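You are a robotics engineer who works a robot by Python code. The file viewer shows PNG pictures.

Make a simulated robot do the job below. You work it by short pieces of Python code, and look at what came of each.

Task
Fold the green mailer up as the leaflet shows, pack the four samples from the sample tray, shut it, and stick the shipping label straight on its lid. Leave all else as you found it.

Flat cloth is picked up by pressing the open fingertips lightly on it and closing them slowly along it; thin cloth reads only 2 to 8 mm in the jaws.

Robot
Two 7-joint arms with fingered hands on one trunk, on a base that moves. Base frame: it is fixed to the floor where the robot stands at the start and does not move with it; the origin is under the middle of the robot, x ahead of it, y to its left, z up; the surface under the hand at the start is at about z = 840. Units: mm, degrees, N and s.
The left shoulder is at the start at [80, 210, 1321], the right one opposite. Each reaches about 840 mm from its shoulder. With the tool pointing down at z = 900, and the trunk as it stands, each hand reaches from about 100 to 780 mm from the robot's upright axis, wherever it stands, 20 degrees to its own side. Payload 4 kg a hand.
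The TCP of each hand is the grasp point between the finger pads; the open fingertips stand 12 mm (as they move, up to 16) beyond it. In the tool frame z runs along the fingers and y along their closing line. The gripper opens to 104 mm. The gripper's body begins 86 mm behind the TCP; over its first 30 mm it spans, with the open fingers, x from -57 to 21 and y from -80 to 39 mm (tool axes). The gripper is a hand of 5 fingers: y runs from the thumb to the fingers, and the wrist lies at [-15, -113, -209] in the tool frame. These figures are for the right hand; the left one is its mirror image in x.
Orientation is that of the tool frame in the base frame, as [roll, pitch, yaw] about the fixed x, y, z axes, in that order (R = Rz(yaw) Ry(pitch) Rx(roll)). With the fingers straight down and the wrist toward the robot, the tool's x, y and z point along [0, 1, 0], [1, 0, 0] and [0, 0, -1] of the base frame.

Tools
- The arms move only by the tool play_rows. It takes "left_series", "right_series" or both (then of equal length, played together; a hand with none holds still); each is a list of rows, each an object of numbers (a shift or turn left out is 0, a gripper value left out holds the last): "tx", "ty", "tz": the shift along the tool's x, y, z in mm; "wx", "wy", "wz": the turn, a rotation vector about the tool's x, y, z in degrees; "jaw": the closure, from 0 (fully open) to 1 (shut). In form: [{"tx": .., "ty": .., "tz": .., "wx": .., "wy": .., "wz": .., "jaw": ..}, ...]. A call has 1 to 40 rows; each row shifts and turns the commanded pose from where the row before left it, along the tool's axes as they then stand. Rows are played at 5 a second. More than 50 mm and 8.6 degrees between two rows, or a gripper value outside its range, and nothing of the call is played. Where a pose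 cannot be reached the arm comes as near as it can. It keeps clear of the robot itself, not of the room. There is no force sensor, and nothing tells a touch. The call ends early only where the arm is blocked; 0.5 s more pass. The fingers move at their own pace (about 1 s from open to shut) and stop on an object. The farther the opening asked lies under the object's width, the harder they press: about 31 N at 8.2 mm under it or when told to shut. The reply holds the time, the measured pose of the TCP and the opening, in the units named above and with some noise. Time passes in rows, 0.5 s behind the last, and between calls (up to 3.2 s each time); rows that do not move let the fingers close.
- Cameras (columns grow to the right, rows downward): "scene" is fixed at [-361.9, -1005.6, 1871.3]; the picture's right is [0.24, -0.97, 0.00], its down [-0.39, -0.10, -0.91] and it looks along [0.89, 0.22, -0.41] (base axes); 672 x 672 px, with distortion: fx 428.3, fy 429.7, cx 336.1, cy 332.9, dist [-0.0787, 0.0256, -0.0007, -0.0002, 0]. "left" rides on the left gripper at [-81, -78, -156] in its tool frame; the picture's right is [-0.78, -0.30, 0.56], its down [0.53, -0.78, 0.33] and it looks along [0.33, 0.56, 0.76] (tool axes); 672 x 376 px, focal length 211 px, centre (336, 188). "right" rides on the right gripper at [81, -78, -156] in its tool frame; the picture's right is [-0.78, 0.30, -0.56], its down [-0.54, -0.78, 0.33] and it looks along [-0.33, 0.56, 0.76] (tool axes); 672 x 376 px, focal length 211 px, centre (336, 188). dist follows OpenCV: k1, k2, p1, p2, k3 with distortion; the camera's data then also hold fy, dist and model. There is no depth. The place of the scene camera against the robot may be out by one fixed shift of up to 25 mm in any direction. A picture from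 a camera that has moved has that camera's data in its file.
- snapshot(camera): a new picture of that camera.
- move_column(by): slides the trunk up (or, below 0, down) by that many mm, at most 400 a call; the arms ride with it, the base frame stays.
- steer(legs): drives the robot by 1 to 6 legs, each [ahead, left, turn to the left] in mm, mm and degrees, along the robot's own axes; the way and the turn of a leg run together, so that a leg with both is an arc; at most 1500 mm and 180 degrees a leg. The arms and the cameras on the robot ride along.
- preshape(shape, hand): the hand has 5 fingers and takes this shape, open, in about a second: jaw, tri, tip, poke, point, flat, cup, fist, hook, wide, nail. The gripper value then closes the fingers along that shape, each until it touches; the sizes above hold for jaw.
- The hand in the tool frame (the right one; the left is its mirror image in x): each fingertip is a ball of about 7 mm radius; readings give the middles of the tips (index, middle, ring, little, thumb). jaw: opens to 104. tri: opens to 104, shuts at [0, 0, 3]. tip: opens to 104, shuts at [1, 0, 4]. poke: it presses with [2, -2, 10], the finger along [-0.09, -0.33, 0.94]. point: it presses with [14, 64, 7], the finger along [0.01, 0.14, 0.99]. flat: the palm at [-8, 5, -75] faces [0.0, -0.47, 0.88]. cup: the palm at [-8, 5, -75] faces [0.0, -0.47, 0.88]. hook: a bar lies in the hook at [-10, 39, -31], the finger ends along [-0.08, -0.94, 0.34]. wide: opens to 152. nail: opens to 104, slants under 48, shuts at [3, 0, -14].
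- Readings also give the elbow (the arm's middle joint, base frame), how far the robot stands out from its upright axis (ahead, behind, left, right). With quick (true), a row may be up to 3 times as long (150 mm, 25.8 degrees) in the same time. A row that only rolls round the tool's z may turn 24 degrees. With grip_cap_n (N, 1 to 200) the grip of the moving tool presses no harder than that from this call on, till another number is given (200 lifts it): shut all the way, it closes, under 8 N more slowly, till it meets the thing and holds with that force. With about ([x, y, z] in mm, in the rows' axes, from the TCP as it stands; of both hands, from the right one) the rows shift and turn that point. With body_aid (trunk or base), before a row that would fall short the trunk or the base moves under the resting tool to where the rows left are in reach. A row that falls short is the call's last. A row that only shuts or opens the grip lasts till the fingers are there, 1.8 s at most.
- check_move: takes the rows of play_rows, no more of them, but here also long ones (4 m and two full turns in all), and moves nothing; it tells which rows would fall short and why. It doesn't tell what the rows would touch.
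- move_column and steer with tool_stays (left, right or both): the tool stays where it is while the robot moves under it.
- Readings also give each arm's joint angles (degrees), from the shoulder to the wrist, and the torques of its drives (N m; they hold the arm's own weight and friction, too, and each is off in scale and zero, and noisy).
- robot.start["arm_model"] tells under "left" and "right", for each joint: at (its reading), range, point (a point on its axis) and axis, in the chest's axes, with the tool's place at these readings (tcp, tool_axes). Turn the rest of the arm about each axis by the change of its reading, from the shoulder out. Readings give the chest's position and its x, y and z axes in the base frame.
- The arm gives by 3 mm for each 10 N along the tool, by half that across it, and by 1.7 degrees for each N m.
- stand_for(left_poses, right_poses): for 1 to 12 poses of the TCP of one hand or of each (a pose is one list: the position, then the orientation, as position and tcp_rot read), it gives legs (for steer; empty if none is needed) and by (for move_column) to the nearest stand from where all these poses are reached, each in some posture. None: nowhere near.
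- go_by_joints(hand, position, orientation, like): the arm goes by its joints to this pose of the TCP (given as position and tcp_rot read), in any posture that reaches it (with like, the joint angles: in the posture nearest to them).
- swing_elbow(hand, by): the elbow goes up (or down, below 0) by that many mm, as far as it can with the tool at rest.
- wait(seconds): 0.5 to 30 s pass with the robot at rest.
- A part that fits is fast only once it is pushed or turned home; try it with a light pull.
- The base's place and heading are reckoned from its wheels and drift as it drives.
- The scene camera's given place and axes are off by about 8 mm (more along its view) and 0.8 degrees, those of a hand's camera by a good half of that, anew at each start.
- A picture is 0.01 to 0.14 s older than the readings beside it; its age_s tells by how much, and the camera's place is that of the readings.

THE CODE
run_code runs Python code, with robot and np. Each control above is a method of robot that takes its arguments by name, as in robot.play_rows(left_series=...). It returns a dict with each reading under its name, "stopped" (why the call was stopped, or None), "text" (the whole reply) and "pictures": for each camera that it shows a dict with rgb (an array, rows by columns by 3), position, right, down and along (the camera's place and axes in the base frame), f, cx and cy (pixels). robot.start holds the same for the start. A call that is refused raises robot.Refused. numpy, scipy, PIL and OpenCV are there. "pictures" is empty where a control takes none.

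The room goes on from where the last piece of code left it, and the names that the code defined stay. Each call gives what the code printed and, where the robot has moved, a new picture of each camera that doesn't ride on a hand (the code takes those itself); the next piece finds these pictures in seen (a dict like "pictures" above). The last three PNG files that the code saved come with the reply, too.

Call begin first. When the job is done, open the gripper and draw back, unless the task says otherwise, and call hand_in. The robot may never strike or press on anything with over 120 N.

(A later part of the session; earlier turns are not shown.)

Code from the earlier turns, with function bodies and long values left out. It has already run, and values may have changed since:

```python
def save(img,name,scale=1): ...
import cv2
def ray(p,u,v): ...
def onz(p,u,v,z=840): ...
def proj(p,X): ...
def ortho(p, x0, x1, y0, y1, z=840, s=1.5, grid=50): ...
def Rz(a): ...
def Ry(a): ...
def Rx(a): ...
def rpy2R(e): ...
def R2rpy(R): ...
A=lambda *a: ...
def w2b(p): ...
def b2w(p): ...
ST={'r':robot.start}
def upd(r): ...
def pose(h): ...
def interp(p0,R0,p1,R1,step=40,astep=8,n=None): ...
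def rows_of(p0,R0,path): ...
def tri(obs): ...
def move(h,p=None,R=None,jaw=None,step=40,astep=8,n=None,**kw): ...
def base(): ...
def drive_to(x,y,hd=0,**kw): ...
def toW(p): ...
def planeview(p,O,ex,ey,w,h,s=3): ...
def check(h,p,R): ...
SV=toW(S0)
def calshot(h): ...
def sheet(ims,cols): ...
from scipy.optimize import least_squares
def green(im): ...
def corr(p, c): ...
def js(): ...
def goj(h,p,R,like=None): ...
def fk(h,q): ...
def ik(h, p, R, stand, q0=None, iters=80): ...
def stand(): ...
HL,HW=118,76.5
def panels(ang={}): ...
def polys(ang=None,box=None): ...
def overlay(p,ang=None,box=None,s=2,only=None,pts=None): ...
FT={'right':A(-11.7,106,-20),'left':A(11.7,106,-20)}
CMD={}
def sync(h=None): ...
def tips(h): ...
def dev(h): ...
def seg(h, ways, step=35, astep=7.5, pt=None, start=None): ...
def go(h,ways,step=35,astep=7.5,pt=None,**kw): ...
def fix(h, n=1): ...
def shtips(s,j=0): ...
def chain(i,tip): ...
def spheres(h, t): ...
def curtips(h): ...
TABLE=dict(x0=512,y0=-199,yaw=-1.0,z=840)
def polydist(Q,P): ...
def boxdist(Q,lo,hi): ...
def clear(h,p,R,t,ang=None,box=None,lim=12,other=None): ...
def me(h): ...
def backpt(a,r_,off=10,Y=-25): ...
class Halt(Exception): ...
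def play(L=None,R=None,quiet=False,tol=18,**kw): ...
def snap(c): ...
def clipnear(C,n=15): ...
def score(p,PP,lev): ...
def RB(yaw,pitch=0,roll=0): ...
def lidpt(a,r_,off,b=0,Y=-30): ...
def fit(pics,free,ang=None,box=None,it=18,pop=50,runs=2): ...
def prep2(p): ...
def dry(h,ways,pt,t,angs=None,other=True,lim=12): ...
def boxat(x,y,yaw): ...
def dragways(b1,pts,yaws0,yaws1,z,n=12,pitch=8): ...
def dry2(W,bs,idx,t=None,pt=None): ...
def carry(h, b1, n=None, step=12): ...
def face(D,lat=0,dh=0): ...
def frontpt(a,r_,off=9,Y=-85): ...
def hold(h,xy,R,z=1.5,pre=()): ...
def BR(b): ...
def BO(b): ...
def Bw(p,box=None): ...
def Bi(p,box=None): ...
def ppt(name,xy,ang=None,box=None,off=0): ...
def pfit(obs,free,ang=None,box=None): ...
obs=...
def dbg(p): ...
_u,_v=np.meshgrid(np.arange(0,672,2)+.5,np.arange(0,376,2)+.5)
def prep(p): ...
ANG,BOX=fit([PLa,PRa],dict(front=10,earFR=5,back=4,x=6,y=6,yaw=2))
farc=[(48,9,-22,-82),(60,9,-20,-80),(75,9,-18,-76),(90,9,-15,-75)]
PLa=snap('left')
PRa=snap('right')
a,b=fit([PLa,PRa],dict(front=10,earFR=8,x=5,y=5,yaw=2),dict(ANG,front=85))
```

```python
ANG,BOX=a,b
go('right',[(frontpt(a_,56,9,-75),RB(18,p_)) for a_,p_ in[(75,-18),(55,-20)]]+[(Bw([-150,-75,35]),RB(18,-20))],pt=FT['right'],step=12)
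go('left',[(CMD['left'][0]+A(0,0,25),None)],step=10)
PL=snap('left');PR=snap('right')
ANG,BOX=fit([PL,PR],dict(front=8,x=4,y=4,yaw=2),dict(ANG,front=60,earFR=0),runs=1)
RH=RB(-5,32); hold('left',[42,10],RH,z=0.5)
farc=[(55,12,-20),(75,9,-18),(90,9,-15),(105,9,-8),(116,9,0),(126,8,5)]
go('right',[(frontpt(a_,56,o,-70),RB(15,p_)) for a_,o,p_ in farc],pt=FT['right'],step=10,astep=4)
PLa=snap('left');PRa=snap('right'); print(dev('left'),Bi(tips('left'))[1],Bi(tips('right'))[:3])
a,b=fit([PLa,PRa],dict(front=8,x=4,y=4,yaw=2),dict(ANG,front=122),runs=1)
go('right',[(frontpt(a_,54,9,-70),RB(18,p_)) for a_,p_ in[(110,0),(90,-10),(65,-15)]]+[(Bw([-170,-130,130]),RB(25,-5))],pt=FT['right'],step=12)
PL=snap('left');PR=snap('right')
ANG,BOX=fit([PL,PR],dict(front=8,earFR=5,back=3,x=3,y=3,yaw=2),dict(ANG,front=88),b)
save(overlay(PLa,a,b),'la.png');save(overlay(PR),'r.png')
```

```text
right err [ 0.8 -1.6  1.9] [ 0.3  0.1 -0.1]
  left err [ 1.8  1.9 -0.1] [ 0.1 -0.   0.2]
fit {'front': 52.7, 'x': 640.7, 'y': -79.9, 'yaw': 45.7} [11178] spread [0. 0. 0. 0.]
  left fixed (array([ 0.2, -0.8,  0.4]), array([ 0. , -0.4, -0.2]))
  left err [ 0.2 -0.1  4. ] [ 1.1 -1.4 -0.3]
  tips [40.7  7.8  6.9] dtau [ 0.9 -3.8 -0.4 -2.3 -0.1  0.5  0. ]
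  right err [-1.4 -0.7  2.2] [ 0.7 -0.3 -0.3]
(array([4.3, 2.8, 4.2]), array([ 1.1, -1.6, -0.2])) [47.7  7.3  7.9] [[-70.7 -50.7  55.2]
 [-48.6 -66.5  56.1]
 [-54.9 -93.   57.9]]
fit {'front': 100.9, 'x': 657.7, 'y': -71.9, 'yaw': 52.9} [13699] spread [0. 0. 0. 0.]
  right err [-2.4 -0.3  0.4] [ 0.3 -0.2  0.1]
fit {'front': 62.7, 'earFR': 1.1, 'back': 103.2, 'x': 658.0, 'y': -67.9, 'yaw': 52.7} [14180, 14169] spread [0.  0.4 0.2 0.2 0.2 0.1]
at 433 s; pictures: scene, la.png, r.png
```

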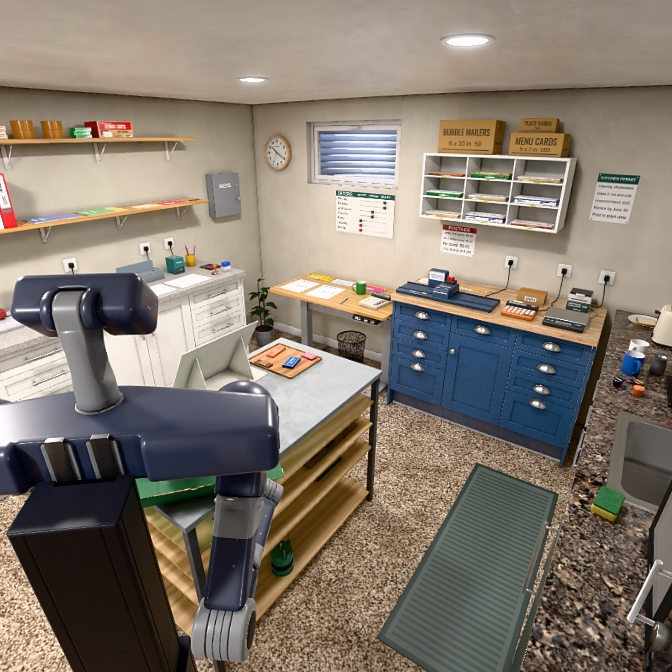

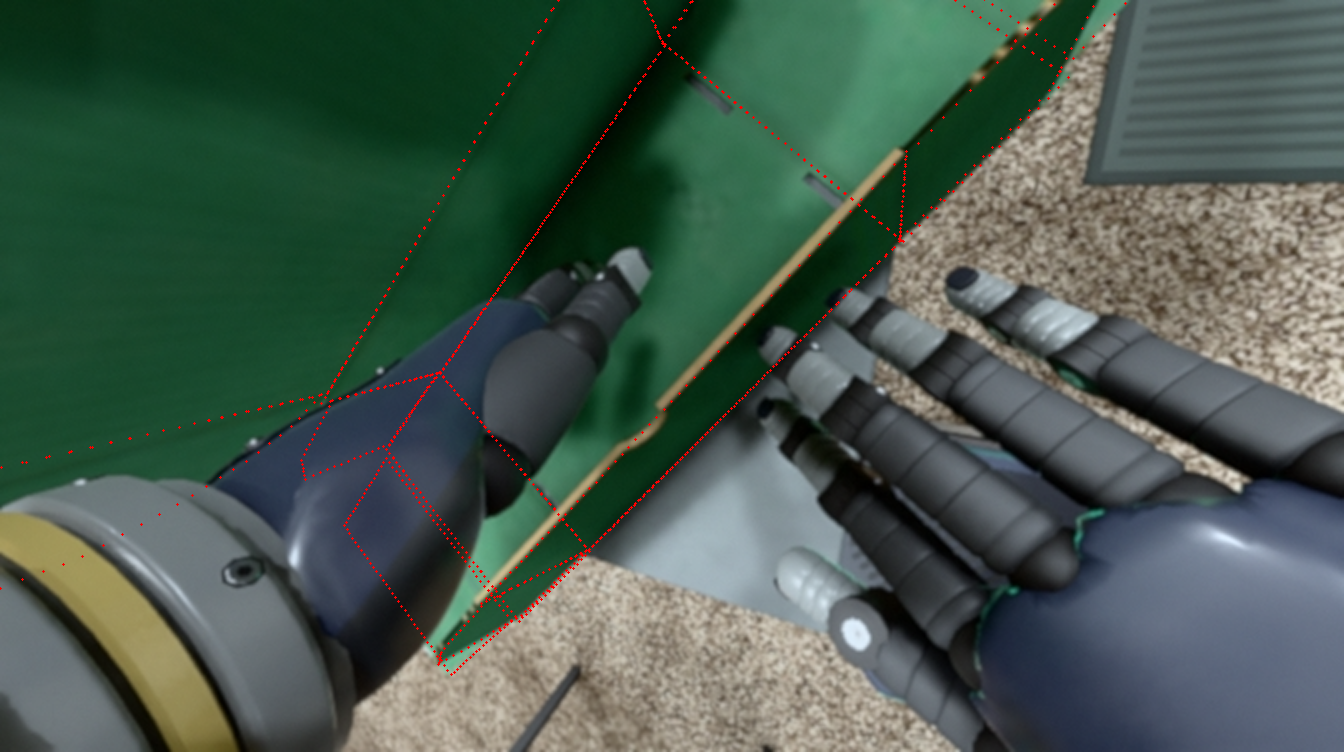

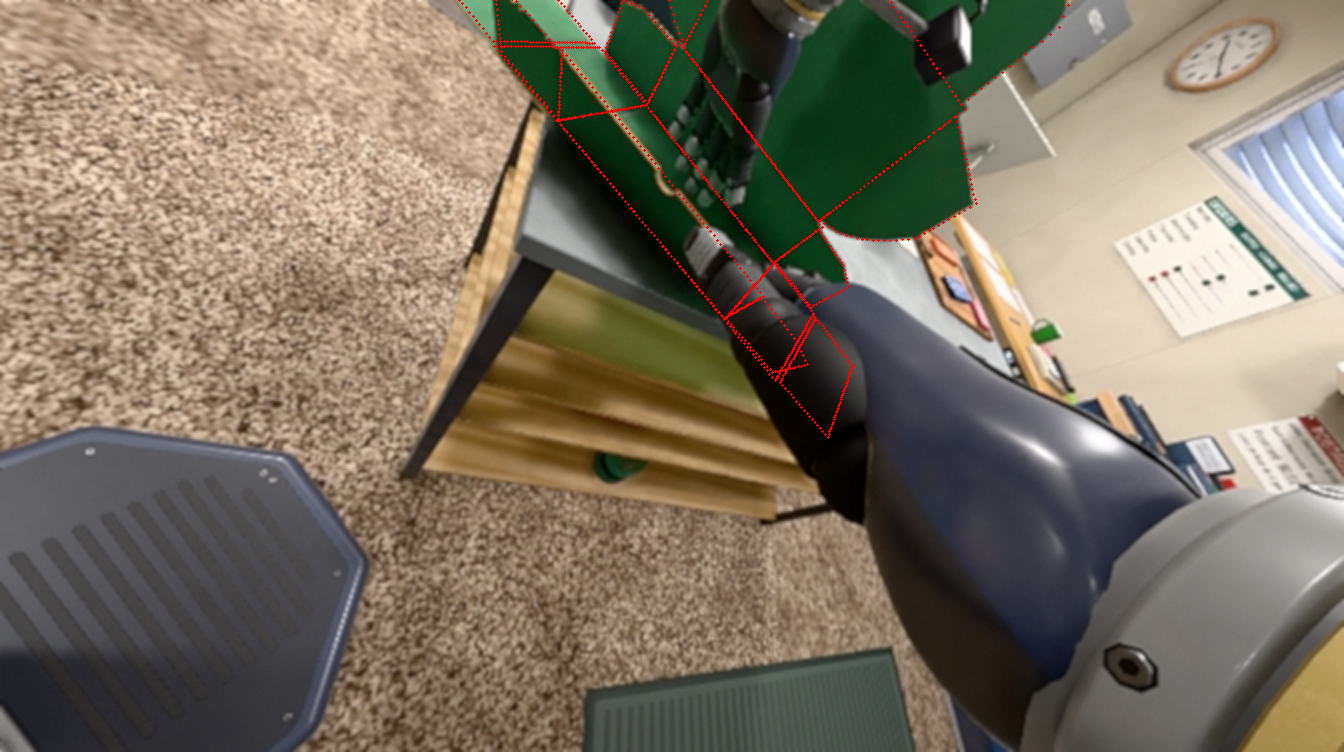

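```python
go('left',[(CMD['left'][0]+A(0,0,25),None)],step=10)
go('left',[(Bw([-20,90,170]),RB(-40,10))],pt=FT['left'])
upd(robot.preshape(shape='jaw',hand='left'))
Z3=A(0,0,3)
RJ=RB(-80,0,0)
for X in(5,15):
    dry('left',[(Bw([X,20,7]),RJ)],Z3,shtips('jaw',0.3),[dict(front=133,back=95)],other=False,lim=25)
R_=RB(15,5); print(clear('right',frontpt(130,54,8,-25)-R_@FT['right'],R_,shtips('flat'),dict(ANG,front=130),other=(Bw([10,20,7])-RJ@Z3,RJ,shtips('jaw',0.3)),lim=60))
```

```text
left err [ 0.5  0.4 -1. ] [ 0.1 -0.3 -0.2]
  left err [ 0.5  2.7 -2.9] [-0.1 -0.  -0.4]
0 {'front': 133, 'back': 95} {'base': ('middle2', -2), 'front': ('thumb1', 8), 'back': ('little0', 6), 'lid': ('palm', 4), 'tuck': ('wrist', 22), 'dustL': ('wrist', 17), 'TABLE': ('middle2', 0)} ik 0 30 elb [ 295. -128. 1129.]
0 {'front': 133, 'back': 95} {'base': ('middle2', -2), 'front': ('thumb0', 18), 'back': ('little0', -4), 'lid': ('palm', -6), 'tuck': ('wrist', 13), 'dustL': ('wrist', 7), 'TABLE': ('middle2', 0)} ik 0 25 elb [ 307. -127. 1137.]
{'base': ('middle2', 38), 'front': ('middle2', 0), 'earFR': ('little2', 46), 'TABLE': ('middle2', 41), 'OTHER': ('middle2', 29)}
at 438 s; pictures: scene
```

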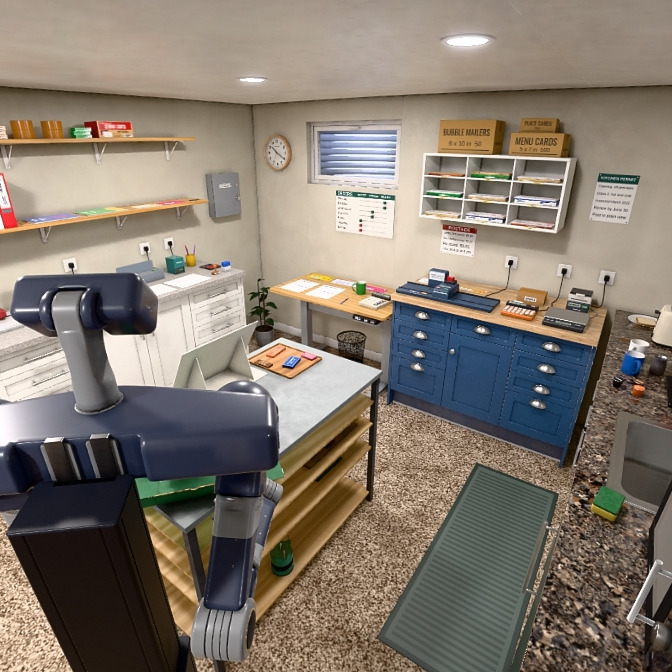

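```python
RJ=RB(-83,0,0)
go('left',[(Bw([-45,25,110]),RJ,0.3),(Bw([-35,25,28]),RJ,0.3),(Bw([8,25,24]),RJ,0.3)],pt=Z3,step=20); fix('left')
t0=np.array(ST['r']['left_joint torques'])
go('left',[(Bw([8,25,-3]),RJ)],pt=Z3,step=6); print(Bi(tips('left')),np.array(ST['r']['left_joint torques'])-t0)
go('right',[(frontpt(55,62,25,-35),RB(15,-18))],pt=FT['right'])
farc=[(62,62,10,-18),(75,62,9,-16),(90,61,9,-12),(105,58,9,-5),(118,55,8,2),(131,53,7,8)]
go('right',[(frontpt(a_,r_,o,-35),RB(15,p_)) for a_,r_,o,p_ in farc],pt=FT['right'],step=8,astep=4)
PLa=snap('left');PRa=snap('right'); print(dev('left'),Bi(tips('right'))[:3])
a,b=fit([PLa,PRa],dict(front=8,back=5,x=4,y=4,yaw=2),dict(ANG,front=122,back=95),runs=1)
go('right',[(frontpt(a_,54,9,-35),RB(18,p_)) for a_,p_ in[(110,0),(90,-10),(65,-15)]]+[(Bw([-170,-130,130]),RB(25,-5))],pt=FT['right'],step=12)
PL=snap('left');PR=snap('right')
ANG,BOX=fit([PL,PR],dict(front=8,earFR=5,back=3,x=3,y=3,yaw=2),dict(a,front=88),b)
save(overlay(PLa,a,b),'la.png');save(overlay(PR),'r.png')
```

```text
left err [ 1.   0.5 -1.1] [-0.3 -0.2 -0.3]
  left fixed (array([ 0.9, -0.9, -0.7]), array([ 0.3, -0.2,  0.2]))
  left err [ 2.  -0.  13.1] [ 0.5 -0.7  0.2]
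[[  9.1 -20.1   8.6]
 [ 23.8 -16.5   8.8]
 [ 43.  -16.9  14.3]
 [ 57.2 -16.8  27.6]
 [  2.2  69.3  10.2]] [ 0.2 -9.1 -2.  -6.5 -2.   0.6 -0.3]
  right err [-2.  -0.8  0.6] [0.3 0.1 0.1]
  right err [-0.5 -0.2  3.1] [ 0.6 -0.4  0.1]
(array([ 3. ,  1.6, 12.1]), array([ 0.4, -0.9,  0.3])) [[-64.9 -14.3  51.3]
 [-47.9 -33.2  47.9]
 [-50.5 -57.4  53.8]]
fit {'front': 131.5, 'back': 93.9, 'x': 655.6, 'y': -69.2, 'yaw': 52.8} [15179] spread [0. 0. 0. 0. 0.]
  right err [-0.7  0.8  0.6] [0.4 0.  0.2]
fit {'front': 85.5, 'earFR': 1.3, 'back': 94.7, 'x': 659.9, 'y': -67.3, 'yaw': 52.8} [12824, 12807] spread [0.  0.9 0.1 0.  0.  0. ]
at 454 s; pictures: scene, la.png, r.png
```

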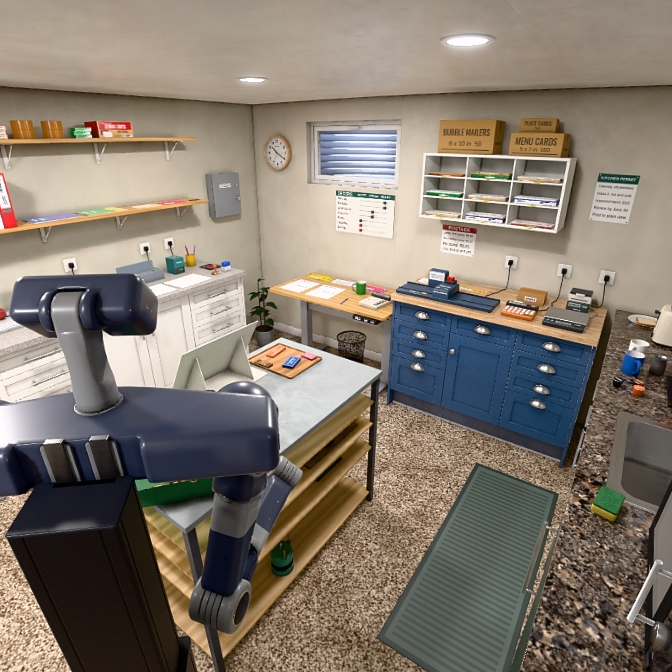

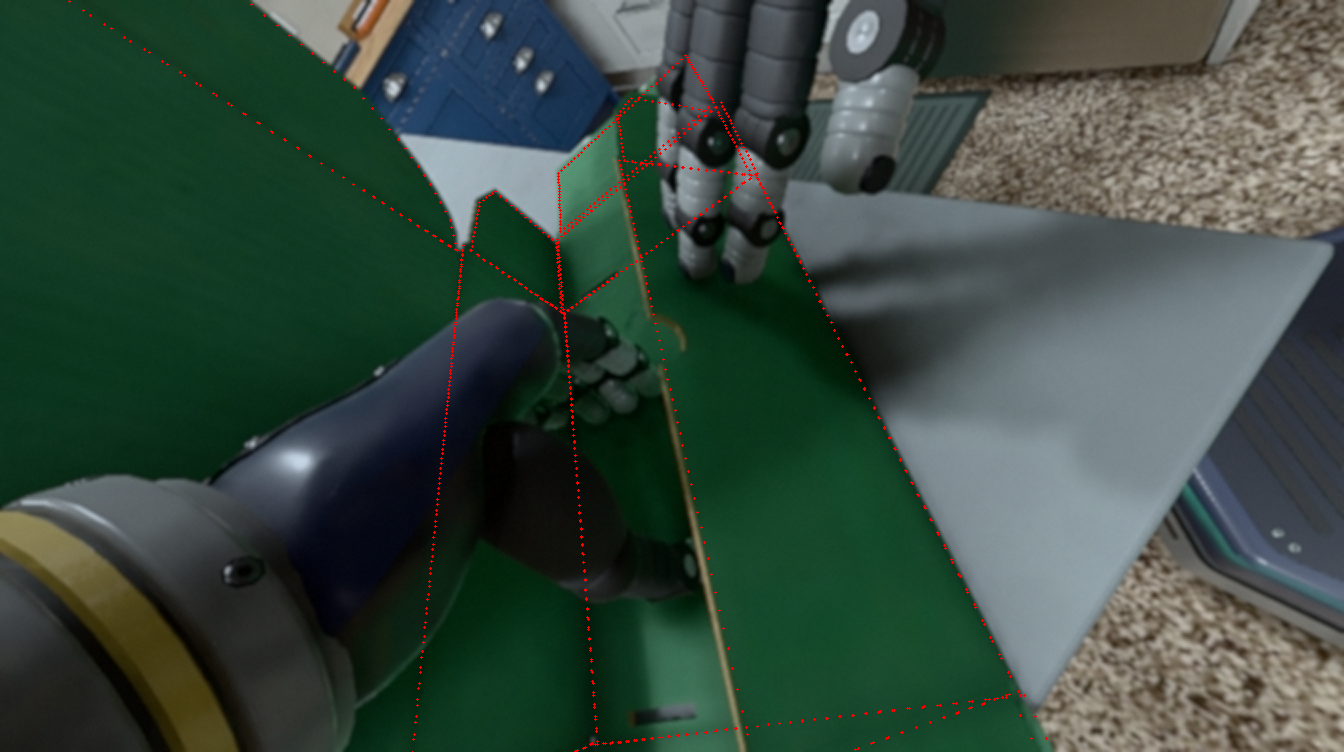

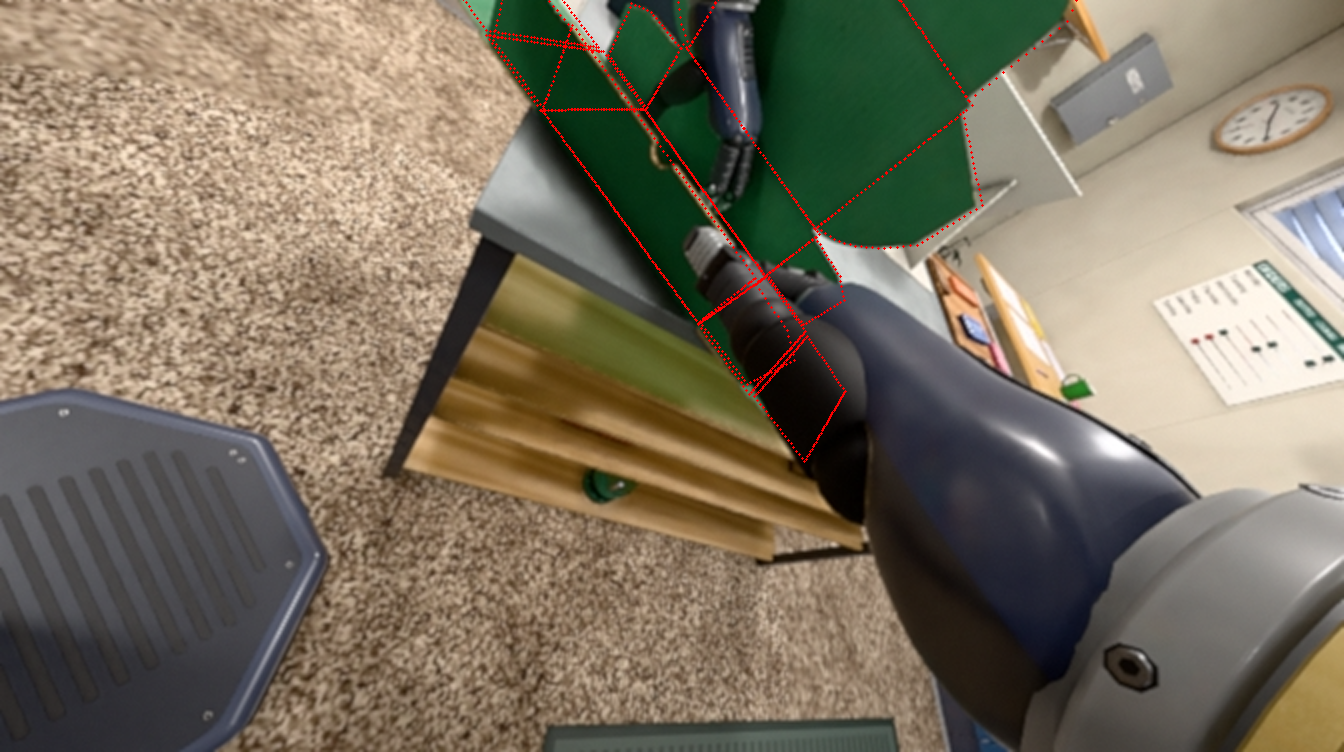

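```python
PT={'right':A(13.5,63.2,0.3),'left':A(-13.5,63.2,0.3)}
def earpt(name,th,r_,z,off=8,ang=None):
    an=dict(ANG if ang is None else ang); an[name]=th
    sg={'earBL':-1,'earBR':1,'earFL':1,'earFR':-1}[name]
    return ppt(name,(r_,sg*z),an,off=-off)
def mindist(h,p,R,sph,PP,skip,other=None):
    P,r,N=sph; Q=P@R.T+p; m=~skip; d=1e9
    for k,Pl in PP.items():
        c=Pl.mean(0); mm=m&(np.linalg.norm(Q-c,axis=1)<220)
        if mm.any(): d=min(d,(polydist(Q[mm],Pl)-r[mm]-1).min())
    Qt=(Q-A(TABLE['x0'],TABLE['y0'],0))@Rz(TABLE['yaw']); d=min(d,(boxdist(Qt,(0,0,0),(1180,655,840))-r).min(),(boxdist(Qt,(15,425,0),(160,610,925))-r-15).min())
    if other is not None: d=min(d,((np.linalg.norm(Q[::3,None]-other[0][None,::3],axis=2)-other[1][None,::3]).min(1)-r[::3]-10).min())
    return d
def othersph(h):
    oh='left' if h=='right' else 'right'; p,R,t=me(oh); P,r,_=spheres(oh,t); return P@R.T+p,r
def bestori(h,tp,pt,t,an,yaws,pits,rolls,oth=None,top=4,skipr=16):
    sph=spheres(h,t); skip=np.linalg.norm(sph[0]-pt,axis=1)<skipr; PP=polys(an); out=[]
    for y in yaws:
        for p_ in pits:
            for ro in rolls:
                R=RB(y,p_,ro); out.append((round(mindist(h,tp-R@pt,R,sph,PP,skip,oth),1),y,p_,ro))
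    out.sort(reverse=True); return out[:top]
oth=othersph('right'); A0=dict(ANG,front=87,back=90,lid=0)
for name,pre in(('earFR',{}),('earBR',dict(earFR=90))):
    for th,r_ in[(0,52),(45,52),(90,55),(138,60)]:
        an=dict(A0,**pre); an[name]=th
        print(name,th,Bi(earpt(name,th,r_,30,ang=an)),bestori('right',earpt(name,th,r_,30,ang=an),PT['right'],shtips('point'),an,range(0,136,15),(-40,-25,-10),(0,),oth))
```

```text
earFR 0 [ -86.1 -169.    29.5] [(np.float64(8.8), 0, -40, 0), (np.float64(8.2), 15, -40, 0), (np.float64(6.8), 30, -40, 0), (np.float64(5.3), 0, -25, 0)]
earFR 45 [ -47.  -159.4   31.6] [(np.float64(9.0), 45, -40, 0), (np.float64(9.0), 30, -40, 0), (np.float64(8.3), 60, -40, 0), (np.float64(8.2), 15, -40, 0)]
earFR 90 [ -23.1 -125.    32.8] [(np.float64(7.2), 45, -40, 0), (np.float64(6.4), 105, -40, 0), (np.float64(6.4), 90, -40, 0), (np.float64(6.4), 75, -40, 0)]
earFR 138 [-32.  -77.8  32.4] [(np.float64(6.1), 105, -25, 0), (np.float64(5.9), 105, -40, 0), (np.float64(5.9), 90, -40, 0), (np.float64(5.2), 75, -40, 0)]
earBR 0 [  84.5 -169.    30. ] [(np.float64(5.8), 135, -40, 0), (np.float64(5.2), 120, -40, 0), (np.float64(4.8), 135, -25, 0), (np.float64(3.5), 120, -25, 0)]
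earBR 45 [  45.4 -159.4   30. ] [(np.float64(6.1), 120, -25, 0), (np.float64(6.0), 135, -25, 0), (np.float64(5.8), 135, -40, 0), (np.float64(5.8), 120, -40, 0)]
earBR 90 [  21.5 -125.    30. ] [(np.float64(6.1), 75, -25, 0), (np.float64(6.0), 90, -25, 0), (np.float64(5.7), 60, -25, 0), (np.float64(5.5), 105, -25, 0)]
earBR 138 [ 30.4 -77.8  30. ] [(np.float64(4.2), 75, -25, 0), (np.float64(3.6), 90, -40, 0), (np.float64(3.6), 75, -40, 0), (np.float64(2.6), 105, -40, 0)]
at 454 s; pictures: none, as the robot has not moved
```

```python
p=CMD['left'][0]; d=Bw([-20,-42,0])-Bw([0,0,0])
go('left',[(p+A(0,0,6),None)]); go('left',[(p+d+A(0,0,6),None)],step=8)
go('left',[(CMD['left'][0]+A(0,0,25),None)],step=10)
BOX['x']+=d[0];BOX['y']+=d[1]
go('right',[(Bw([-130,-200,200]),RB(30,-5))],pt=FT['right'])
upd(robot.preshape(shape='point',hand='right'))
PL=snap('left');PR=snap('right')
ANG,BOX=fit([PL,PR],dict(front=4,back=3,x=8,y=8,yaw=3),runs=1)
print(Bi([512,-199,840]),Bi([*stand()[:2],840]),stand())
EF=[(-12,52,10,30,-35),(20,52,8,38,-35),(45,52,8,45,-35),(70,53,8,60,-35),(90,55,8,75,-35),(115,57,8,88,-33),(138,60,8,95,-30)]
EB=[(-8,62,12,88,-25),(20,58,9,88,-25),(45,55,8,88,-25),(70,54,8,85,-25),(90,55,8,82,-25),(115,57,8,80,-27),(138,60,8,78,-28)]
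for sB in[(-480,-200,10,1280),(-460,-250,15,1280),(-500,-150,5,1250)]:
    s=Bw([sB[0],sB[1],0]); st_=(s[0],s[1],BOX['yaw']+sB[2],sB[3]); o=[]
    for nm,E in(('earFR',EF),('earBR',EB)):
        for th,r_,off,y,p_ in E[::3]:
            R=RB(y,p_); q,e,m,el=ik('right',earpt(nm,th,r_,30,off)-R@PT['right'],R,st_); o.append((round(e),round(m),round(q[3])))
    q,e,m,el=ik('left',Bw([12,25,0]),RB(-83),st_); print(sB,s,o,'L',round(e),round(m),round(q[3]))
```

```text
left err [2.9 1.7 6.2] [ 0.3 -0.6  0.2]
  left err [3.5 3.  7.2] [ 0.4 -1.1  0.6]
  left err [ 0.5 -0.8 -1.1] [ 0.5 -0.1  0.3]
  right err [-0.2  0.9  0.6] [0.5 0.  0.3]
fit {'front': 89.4, 'back': 92.8, 'x': 652.8, 'y': -74.1, 'yaw': 53.6} [9716] spread [0. 0. 0. 0. 0.]
[-184.1   39.1   -1.2] [-558.5   84.3   -1.2] [ 253.4 -473.4   44.  1358.9]
(-480, -200, 10, 1280) [ 528.8 -579.   841.2] [(0, 29, 101), (0, 57, 87), (0, 40, 59), (0, 30, 32), (0, 41, 60), (0, 52, 64)] L 0 35 52
(-460, -250, 15, 1280) [ 580.9 -592.6  841.2] [(0, 23, 100), (0, 51, 91), (0, 44, 66), (0, 39, 47), (0, 43, 69), (0, 57, 70)] L 0 32 47
(-500, -150, 5, 1250) [ 476.7 -565.5  841.2] [(0, 29, 107), (0, 49, 87), (0, 35, 55), (0, 15, 17), (0, 36, 55), (0, 47, 61)] L 0 36 59
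at 460 s; pictures: scene
```

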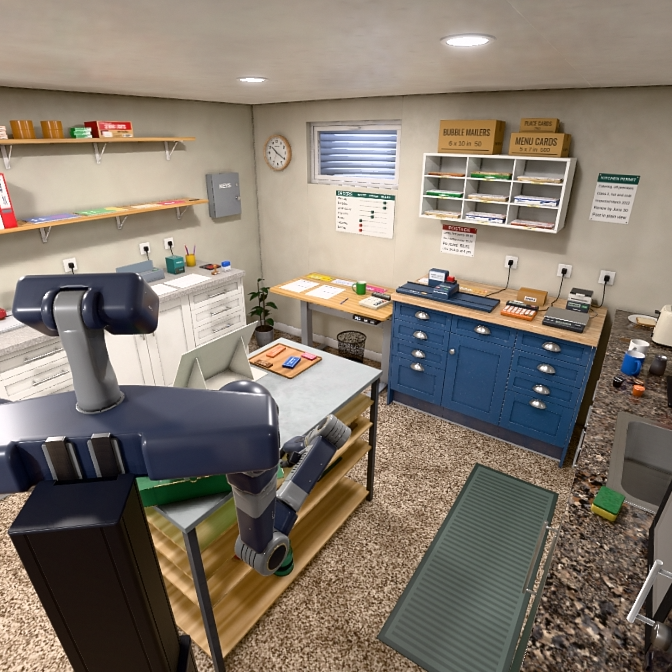

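```python
print([onz(SV,*uv,0).round() for uv in[(378,638),(477,464),(557,493)]])
def shift_box(h,b1,Y=30,wall_z=60):
    R=RB(0,0)
    go(h,[(Bw([-76,Y,125]),R,0.5)],quiet=True); fix(h)
    go(h,[(Bw([-76,Y,wall_z]),R,0.5)],step=20,quiet=True)
    play(**{h[0].upper():[(*CMD[h],0.75),(*CMD[h],1)]},grip_cap_n=15,quiet=True)
    go(h,[(CMD[h][0]+A(0,0,1.5),None)],quiet=True)
    play(**{h[0].upper():carry(h,b1,step=8)})
    go(h,[(CMD[h][0]-A(0,0,1.5),None)],quiet=True)
    play(**{h[0].upper():[(*CMD[h],0.75),(*CMD[h],0.55)]},quiet=True)
    go(h,[(CMD[h][0]+A(0,0,70),None,0.55)],quiet=True)
go('left',[(Bw([-12,15,30]),None),(Bw([-20,25,120]),None),(Bw([-60,40,130]),RB(-30))],pt=Z3)
b1=boxat(640,-85,34); b1['yaw']-=5
shift_box('left',b1); BOX=dict(b1,yaw=34)
go('left',[(Bw([-130,110,170]),RB(-10,-5),0.3)])
PL=snap('left');PR=snap('right')
ANG,BOX=fit([PL,PR],dict(front=4,back=3,lid=3,x=8,y=8,yaw=4))
save(overlay(PL),'l.png')
```

```text
[array([ 996., -605.,    0.]), array([2296., -591.,    0.]), array([ 2310., -1076.,     0.])]
  left err [ 0.6 -2.5  0.4] [ 0.7 -0.   0.2]
  left fixed (array([ 0. , -0.4, -2. ]), array([ 0.1, -0.2,  0. ]))
  left err [0.3 1.9 0.2] [ 0.  -0.1  0.2]
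  left err [ 1.9  2.4 -1.3] [-0.  -0.2 -0.2]
fit {'front': 84.0, 'back': 92.6, 'lid': 4.9, 'x': 642.7, 'y': -61.1, 'yaw': 43.8} [8259, 8249] spread [0.8 1.2 2.2 0.  0.2 0. ]
at 477 s; pictures: scene, l.png
```

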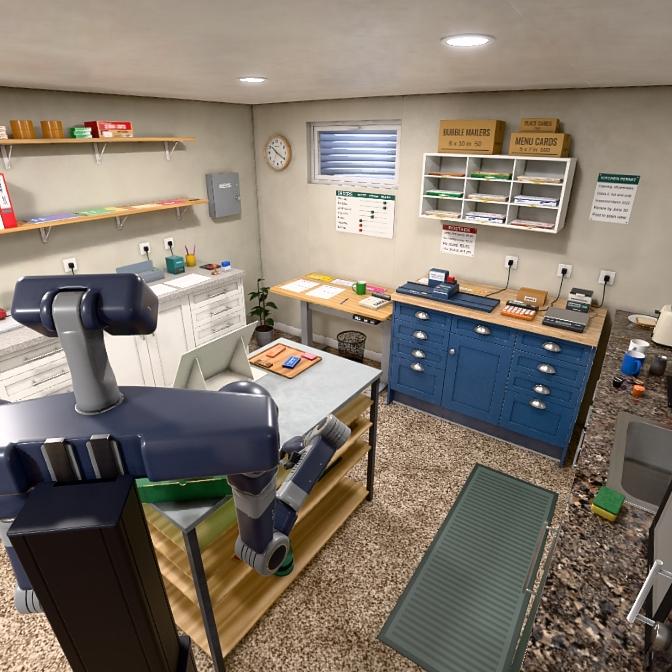

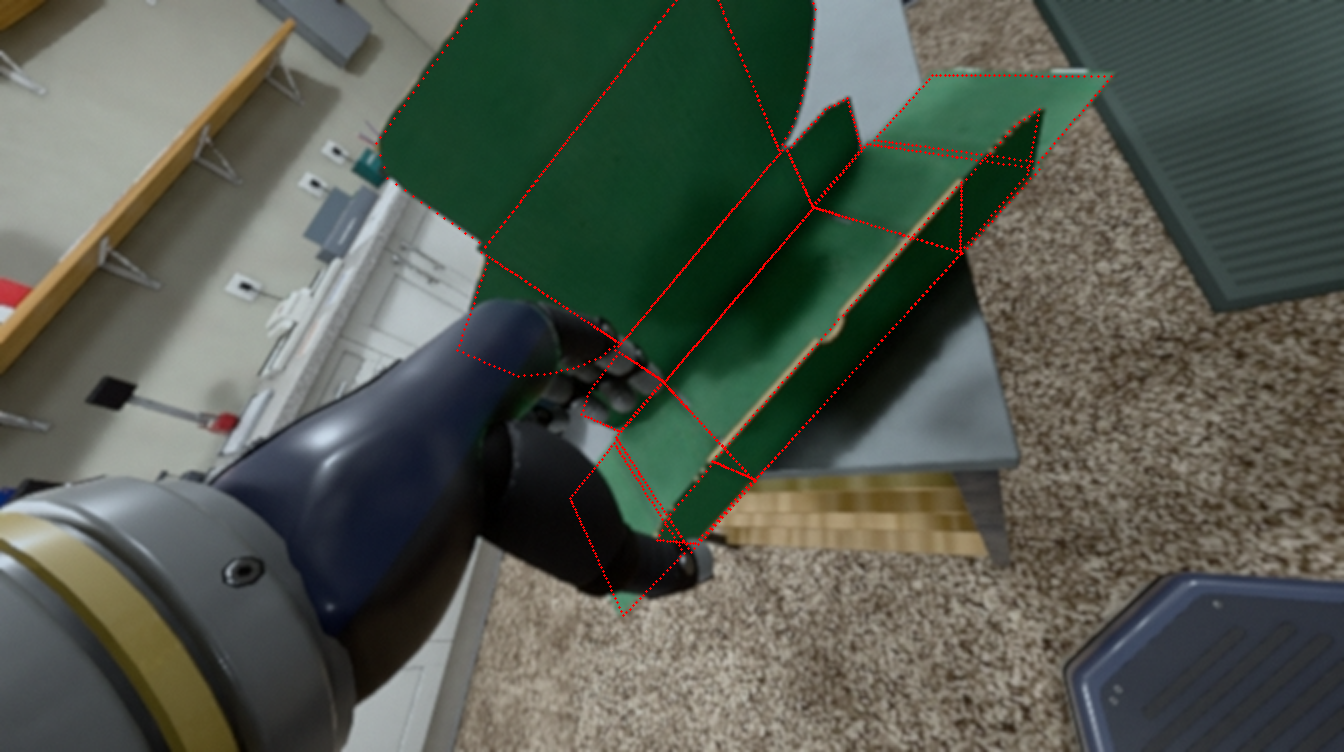

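```python
go('right',[(Bw([-150,-150,220]),RB(20,-15))],pt=PT['right'])
go('left',[(Bw([-150,150,190]),RB(-15,-5),0.3)])
face(470,-210,12)
upd(robot.move_column(by=-70)); sync()
go('left',[(Bw([-110,110,170]),RB(-30,-5),0.3)]); go('right',[(Bw([-70,-230,200]),RB(30,-15))],pt=PT['right']); js()
PL=snap('left');PR=snap('right')
ANG,BOX=fit([PL,PR],dict(front=3,back=3,lid=3,x=10,y=10,yaw=3))
def holdjaw(h,X,Y,z=0,jaw=0.45,yaw=83):
    R=RB(-yaw if h=='left' else yaw)
    go(h,[(Bw([-25,Y,125]),R,jaw),(Bw([-15,Y,28]),R,jaw),(Bw([X,Y,24]),R,jaw)],pt=Z3,step=25,quiet=True); fix(h)
    t0=np.array(ST['r'][h+'_joint torques'])
    go(h,[(Bw([X,Y,z]),R)],pt=Z3,step=6); print(Bi(tips(h))[[1,4]].ravel(),np.array(ST['r'][h+'_joint torques'])-t0)
holdjaw('left',14,40)
PL=snap('left');PR=snap('right')
ANG,BOX=fit([PL,PR],dict(front=3,back=4,lid=4,x=3,y=3,yaw=2),runs=1)
def earways(nm,E,z=30,s=1): return [(earpt(nm,th,r_,z,off),RB(s*y,p_)) for th,r_,off,y,p_ in E]
dry('right',earways('earFR',EF),PT['right'],shtips('point'),[dict(earFR=max(0,e[0])) for e in EF],lim=8)
save(overlay(PR),'r.png')
```

```text
right err [-2.8 -1.8 -2.4] [ 0.1 -0.  -0. ]
  left err [ 1.2  2.8 -3.8] [-0.1 -0.2 -0. ]
base [ 457.1 -513.5   56.3]
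  left err [ 0.7 -0.6  0. ] [-0.1 -0.   0.1]
Traceback (most recent call last):
  File "code65", line 6, in <module>
    go('left',[(Bw([-110,110,170]),RB(-30,-5),0.3)]); go('right',[(Bw([-70,-230,200]),RB(30,-15))],pt=PT['right']); js()
                                                      ~~^^^^^^^^^^^^^^^^^^^^^^^^^^^^^^^^^^^^^^^^^^^^^^^^^^^^^^^^^^
  File "code18", line 35, in go
    return play(**{h[0].upper():seg(h,ways,step,astep,pt)},**kw)
  File "code23", line 12, in play
    if 'every row is in reach' not in c['text'] or 'short' in c['text']: raise Halt(c['text'][:700])
                                                                         ^^^^^^^^^^^^^^^^^^^^^^^^^^^
Halt: right hand would fall short: row 2, 3 (row 2: the arm would meet the robot's body; short by 9.0 mm and 0.0 degrees; the last pose is in reach with the trunk moved by 50.0 mm; with body_aid the robot looks for a place from which the rows are in reach)
right fingertips at the last pose, as now bent (base frame): [[601.0, -529.0, 1037.0], [572.0, -607.0, 1078.0], [582.0, -618.0, 1082.0], [591.0, -627.0, 1087.0], [577.0, -554.0, 1059.0]]
at 486 s; pictures: scene
```

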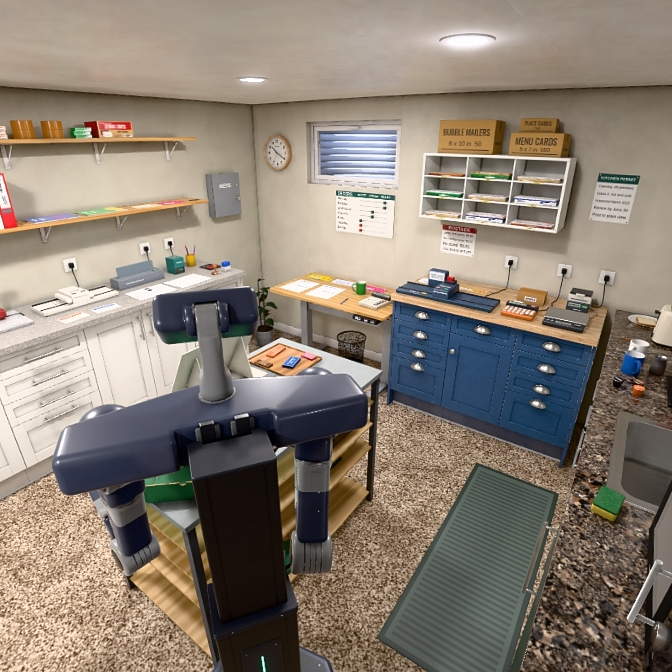

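```python
go('right',[(Bw([-20,-260,170]),RB(60,-15))],pt=PT['right']); js()
PL=snap('left');PR=snap('right')
ANG,BOX=fit([PL,PR],dict(front=3,back=3,lid=3,x=10,y=10,yaw=3))
def holdjaw(h,X,Y,z=0,jaw=0.45,yaw=83):
    R=RB(-yaw if h=='left' else yaw)
    go(h,[(Bw([-25,Y,125]),R,jaw),(Bw([-15,Y,28]),R,jaw),(Bw([X,Y,24]),R,jaw)],pt=Z3,step=25,quiet=True); fix(h)
    t0=np.array(ST['r'][h+'_joint torques'])
    go(h,[(Bw([X,Y,z]),R)],pt=Z3,step=6); print(Bi(tips(h))[[1,4]].ravel(),np.array(ST['r'][h+'_joint torques'])-t0)
holdjaw('left',14,40)
PL=snap('left');PR=snap('right')
ANG,BOX=fit([PL,PR],dict(front=3,back=4,lid=4,x=3,y=3,yaw=2),runs=1)
def earways(nm,E,z=30,s=1): return [(earpt(nm,th,r_,z,off),RB(s*y,p_)) for th,r_,off,y,p_ in E]
EF=[(-15,54,12,55,-35),(20,54,8,55,-35),(45,54,8,60,-35),(70,54,8,68,-35),(90,55,8,78,-35),(115,57,8,88,-33),(138,60,8,95,-30)]
dry('right',earways('earFR',EF),PT['right'],shtips('point'),[dict(earFR=max(0,e[0])) for e in EF],lim=8)
save(overlay(PR),'r.png')
```

```text
right err [ 1.1 -0.8 -0.2] [ 0.2  0.  -0. ]
L [27.3, 13.3, 0.0, 119.8, 41.9, -109.6, -46.6] [ 333.2 -279.1  991.9] R [31.6, 1.9, 2.5, 121.0, 53.5, -103.7, -58.8] [ 665.9 -569.1  985.1] chest z 1287.8
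fit {'front': 83.2, 'back': 92.4, 'lid': 5.8, 'x': 641.1, 'y': -60.3, 'yaw': 43.9} [8717, 8716] spread [0.2 0.  0.1 0.  0.1 0. ]
  left fixed (array([1. , 1.3, 0.3]), array([-0. ,  0.1, -0.3]))
  left err [1.1 1.8 9.7] [ 0.2 -0.3 -0.3]
[31.   6.3  8.3 11.7 77.9  9.7] [-0.3 -6.9 -2.  -4.5 -2.   0.7 -0.2]
fit {'front': 89.0, 'back': 88.3, 'lid': 5.5, 'x': 641.2, 'y': -59.1, 'yaw': 43.8} [13567] spread [0. 0. 0. 0. 0. 0.]
0 {'earFR': 0} {} ik 0 32 elb [ 538. -690. 1050.]
1 {'earFR': 20} {'earFR': ('index2', 0)} ik 0 38 elb [ 566. -677. 1030.]
2 {'earFR': 45} {'earFR': ('index2', 0)} ik 0 46 elb [ 603. -662. 1011.]
3 {'earFR': 70} {'earFR': ('index2', 0)} ik 0 52 elb [ 639. -631.  996.]
4 {'earFR': 90} {'earFR': ('index2', 0)} ik 0 40 elb [ 660. -580.  987.]
5 {'earFR': 115} {'earFR': ('index2', 0)} ik 0 35 elb [ 695. -549.  987.]
6 {'earFR': 138} {'earFR': ('index2', 0)} ik 0 39 elb [ 737. -545.  993.]
at 494 s; pictures: scene, r.png
```

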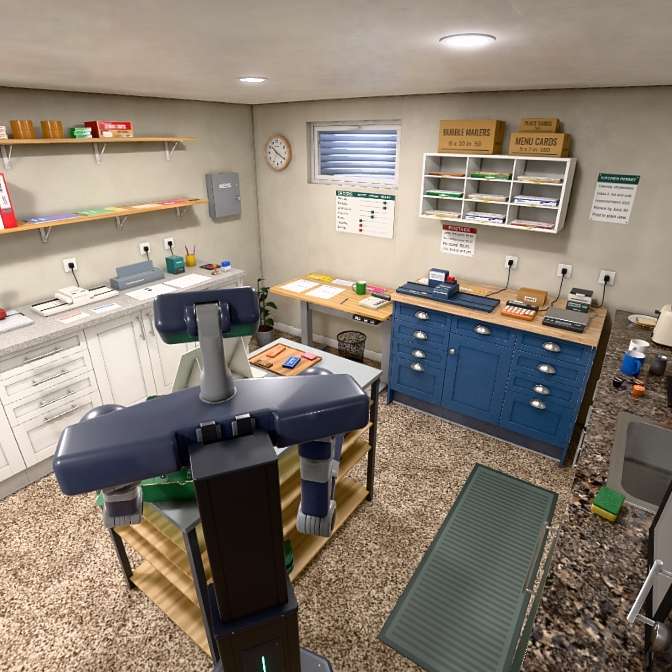

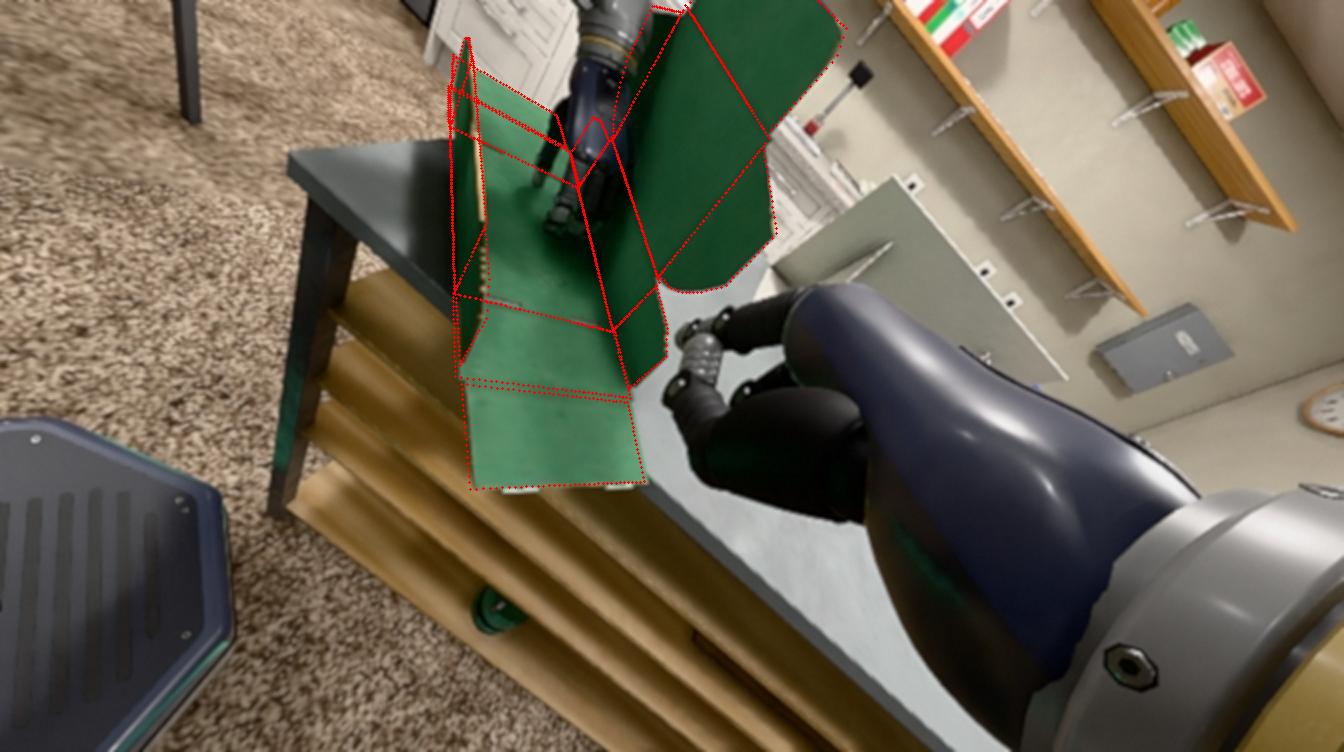

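```python
def foldear(h,nm,E,z=30,back=True):
    s=1 if h=='right' else -1
    W=earways(nm,E,z,s)
    go(h,[(W[0][0]+A(0,0,120),W[0][1]),(W[0][0]+A(0,0,20),W[0][1])],pt=PT[h],quiet=True); fix(h)
    go(h,W,pt=PT[h],step=9,astep=5)
    P=[snap('left'),snap('right')]
    a,b=fit(P,{nm:10,'front':4,'back':3,'x':2,'y':2,'yaw':1},dict(ANG,**{nm:E[-1][0]-5}),runs=1)
    if back:
        go(h,[W[-2],W[-3],(earpt(nm,70,62,z,10),W[-3][1]),(Bw([0,-s*200,60]),W[-3][1]),(Bw([0,-s*230,150]),RB(s*70,-10))],pt=PT[h],step=12,quiet=True)
    return P,a,b
Pa,a,b=foldear('right','earFR',EF)
PL=snap('left');PR=snap('right')
ANG,BOX=fit([PL,PR],dict(earFR=10,front=4,back=3,x=2,y=2,yaw=1),dict(a,earFR=88),b)
save(overlay(Pa[0],a,b),'la.png');save(overlay(PR),'r.png')
```

```text
right fixed (array([ 2.1,  2.5, -0.4]), array([0.2, 0. , 0. ]))
  right err [ 2.7  1.8 -1.8] [ 0.1  0.2 -0.1]
fit {'earFR': 137.9, 'front': 89.0, 'back': 88.6, 'x': 640.5, 'y': -58.1, 'yaw': 43.9} [18629] spread [0. 0. 0. 0. 0. 0.]
fit {'earFR': 80.8, 'front': 90.5, 'back': 87.3, 'x': 638.3, 'y': -61.7, 'yaw': 44.4} [13838, 13837] spread [2.8 0.1 0.  0.2 0.3 0.1]
at 508 s; pictures: scene, la.png, r.png
```

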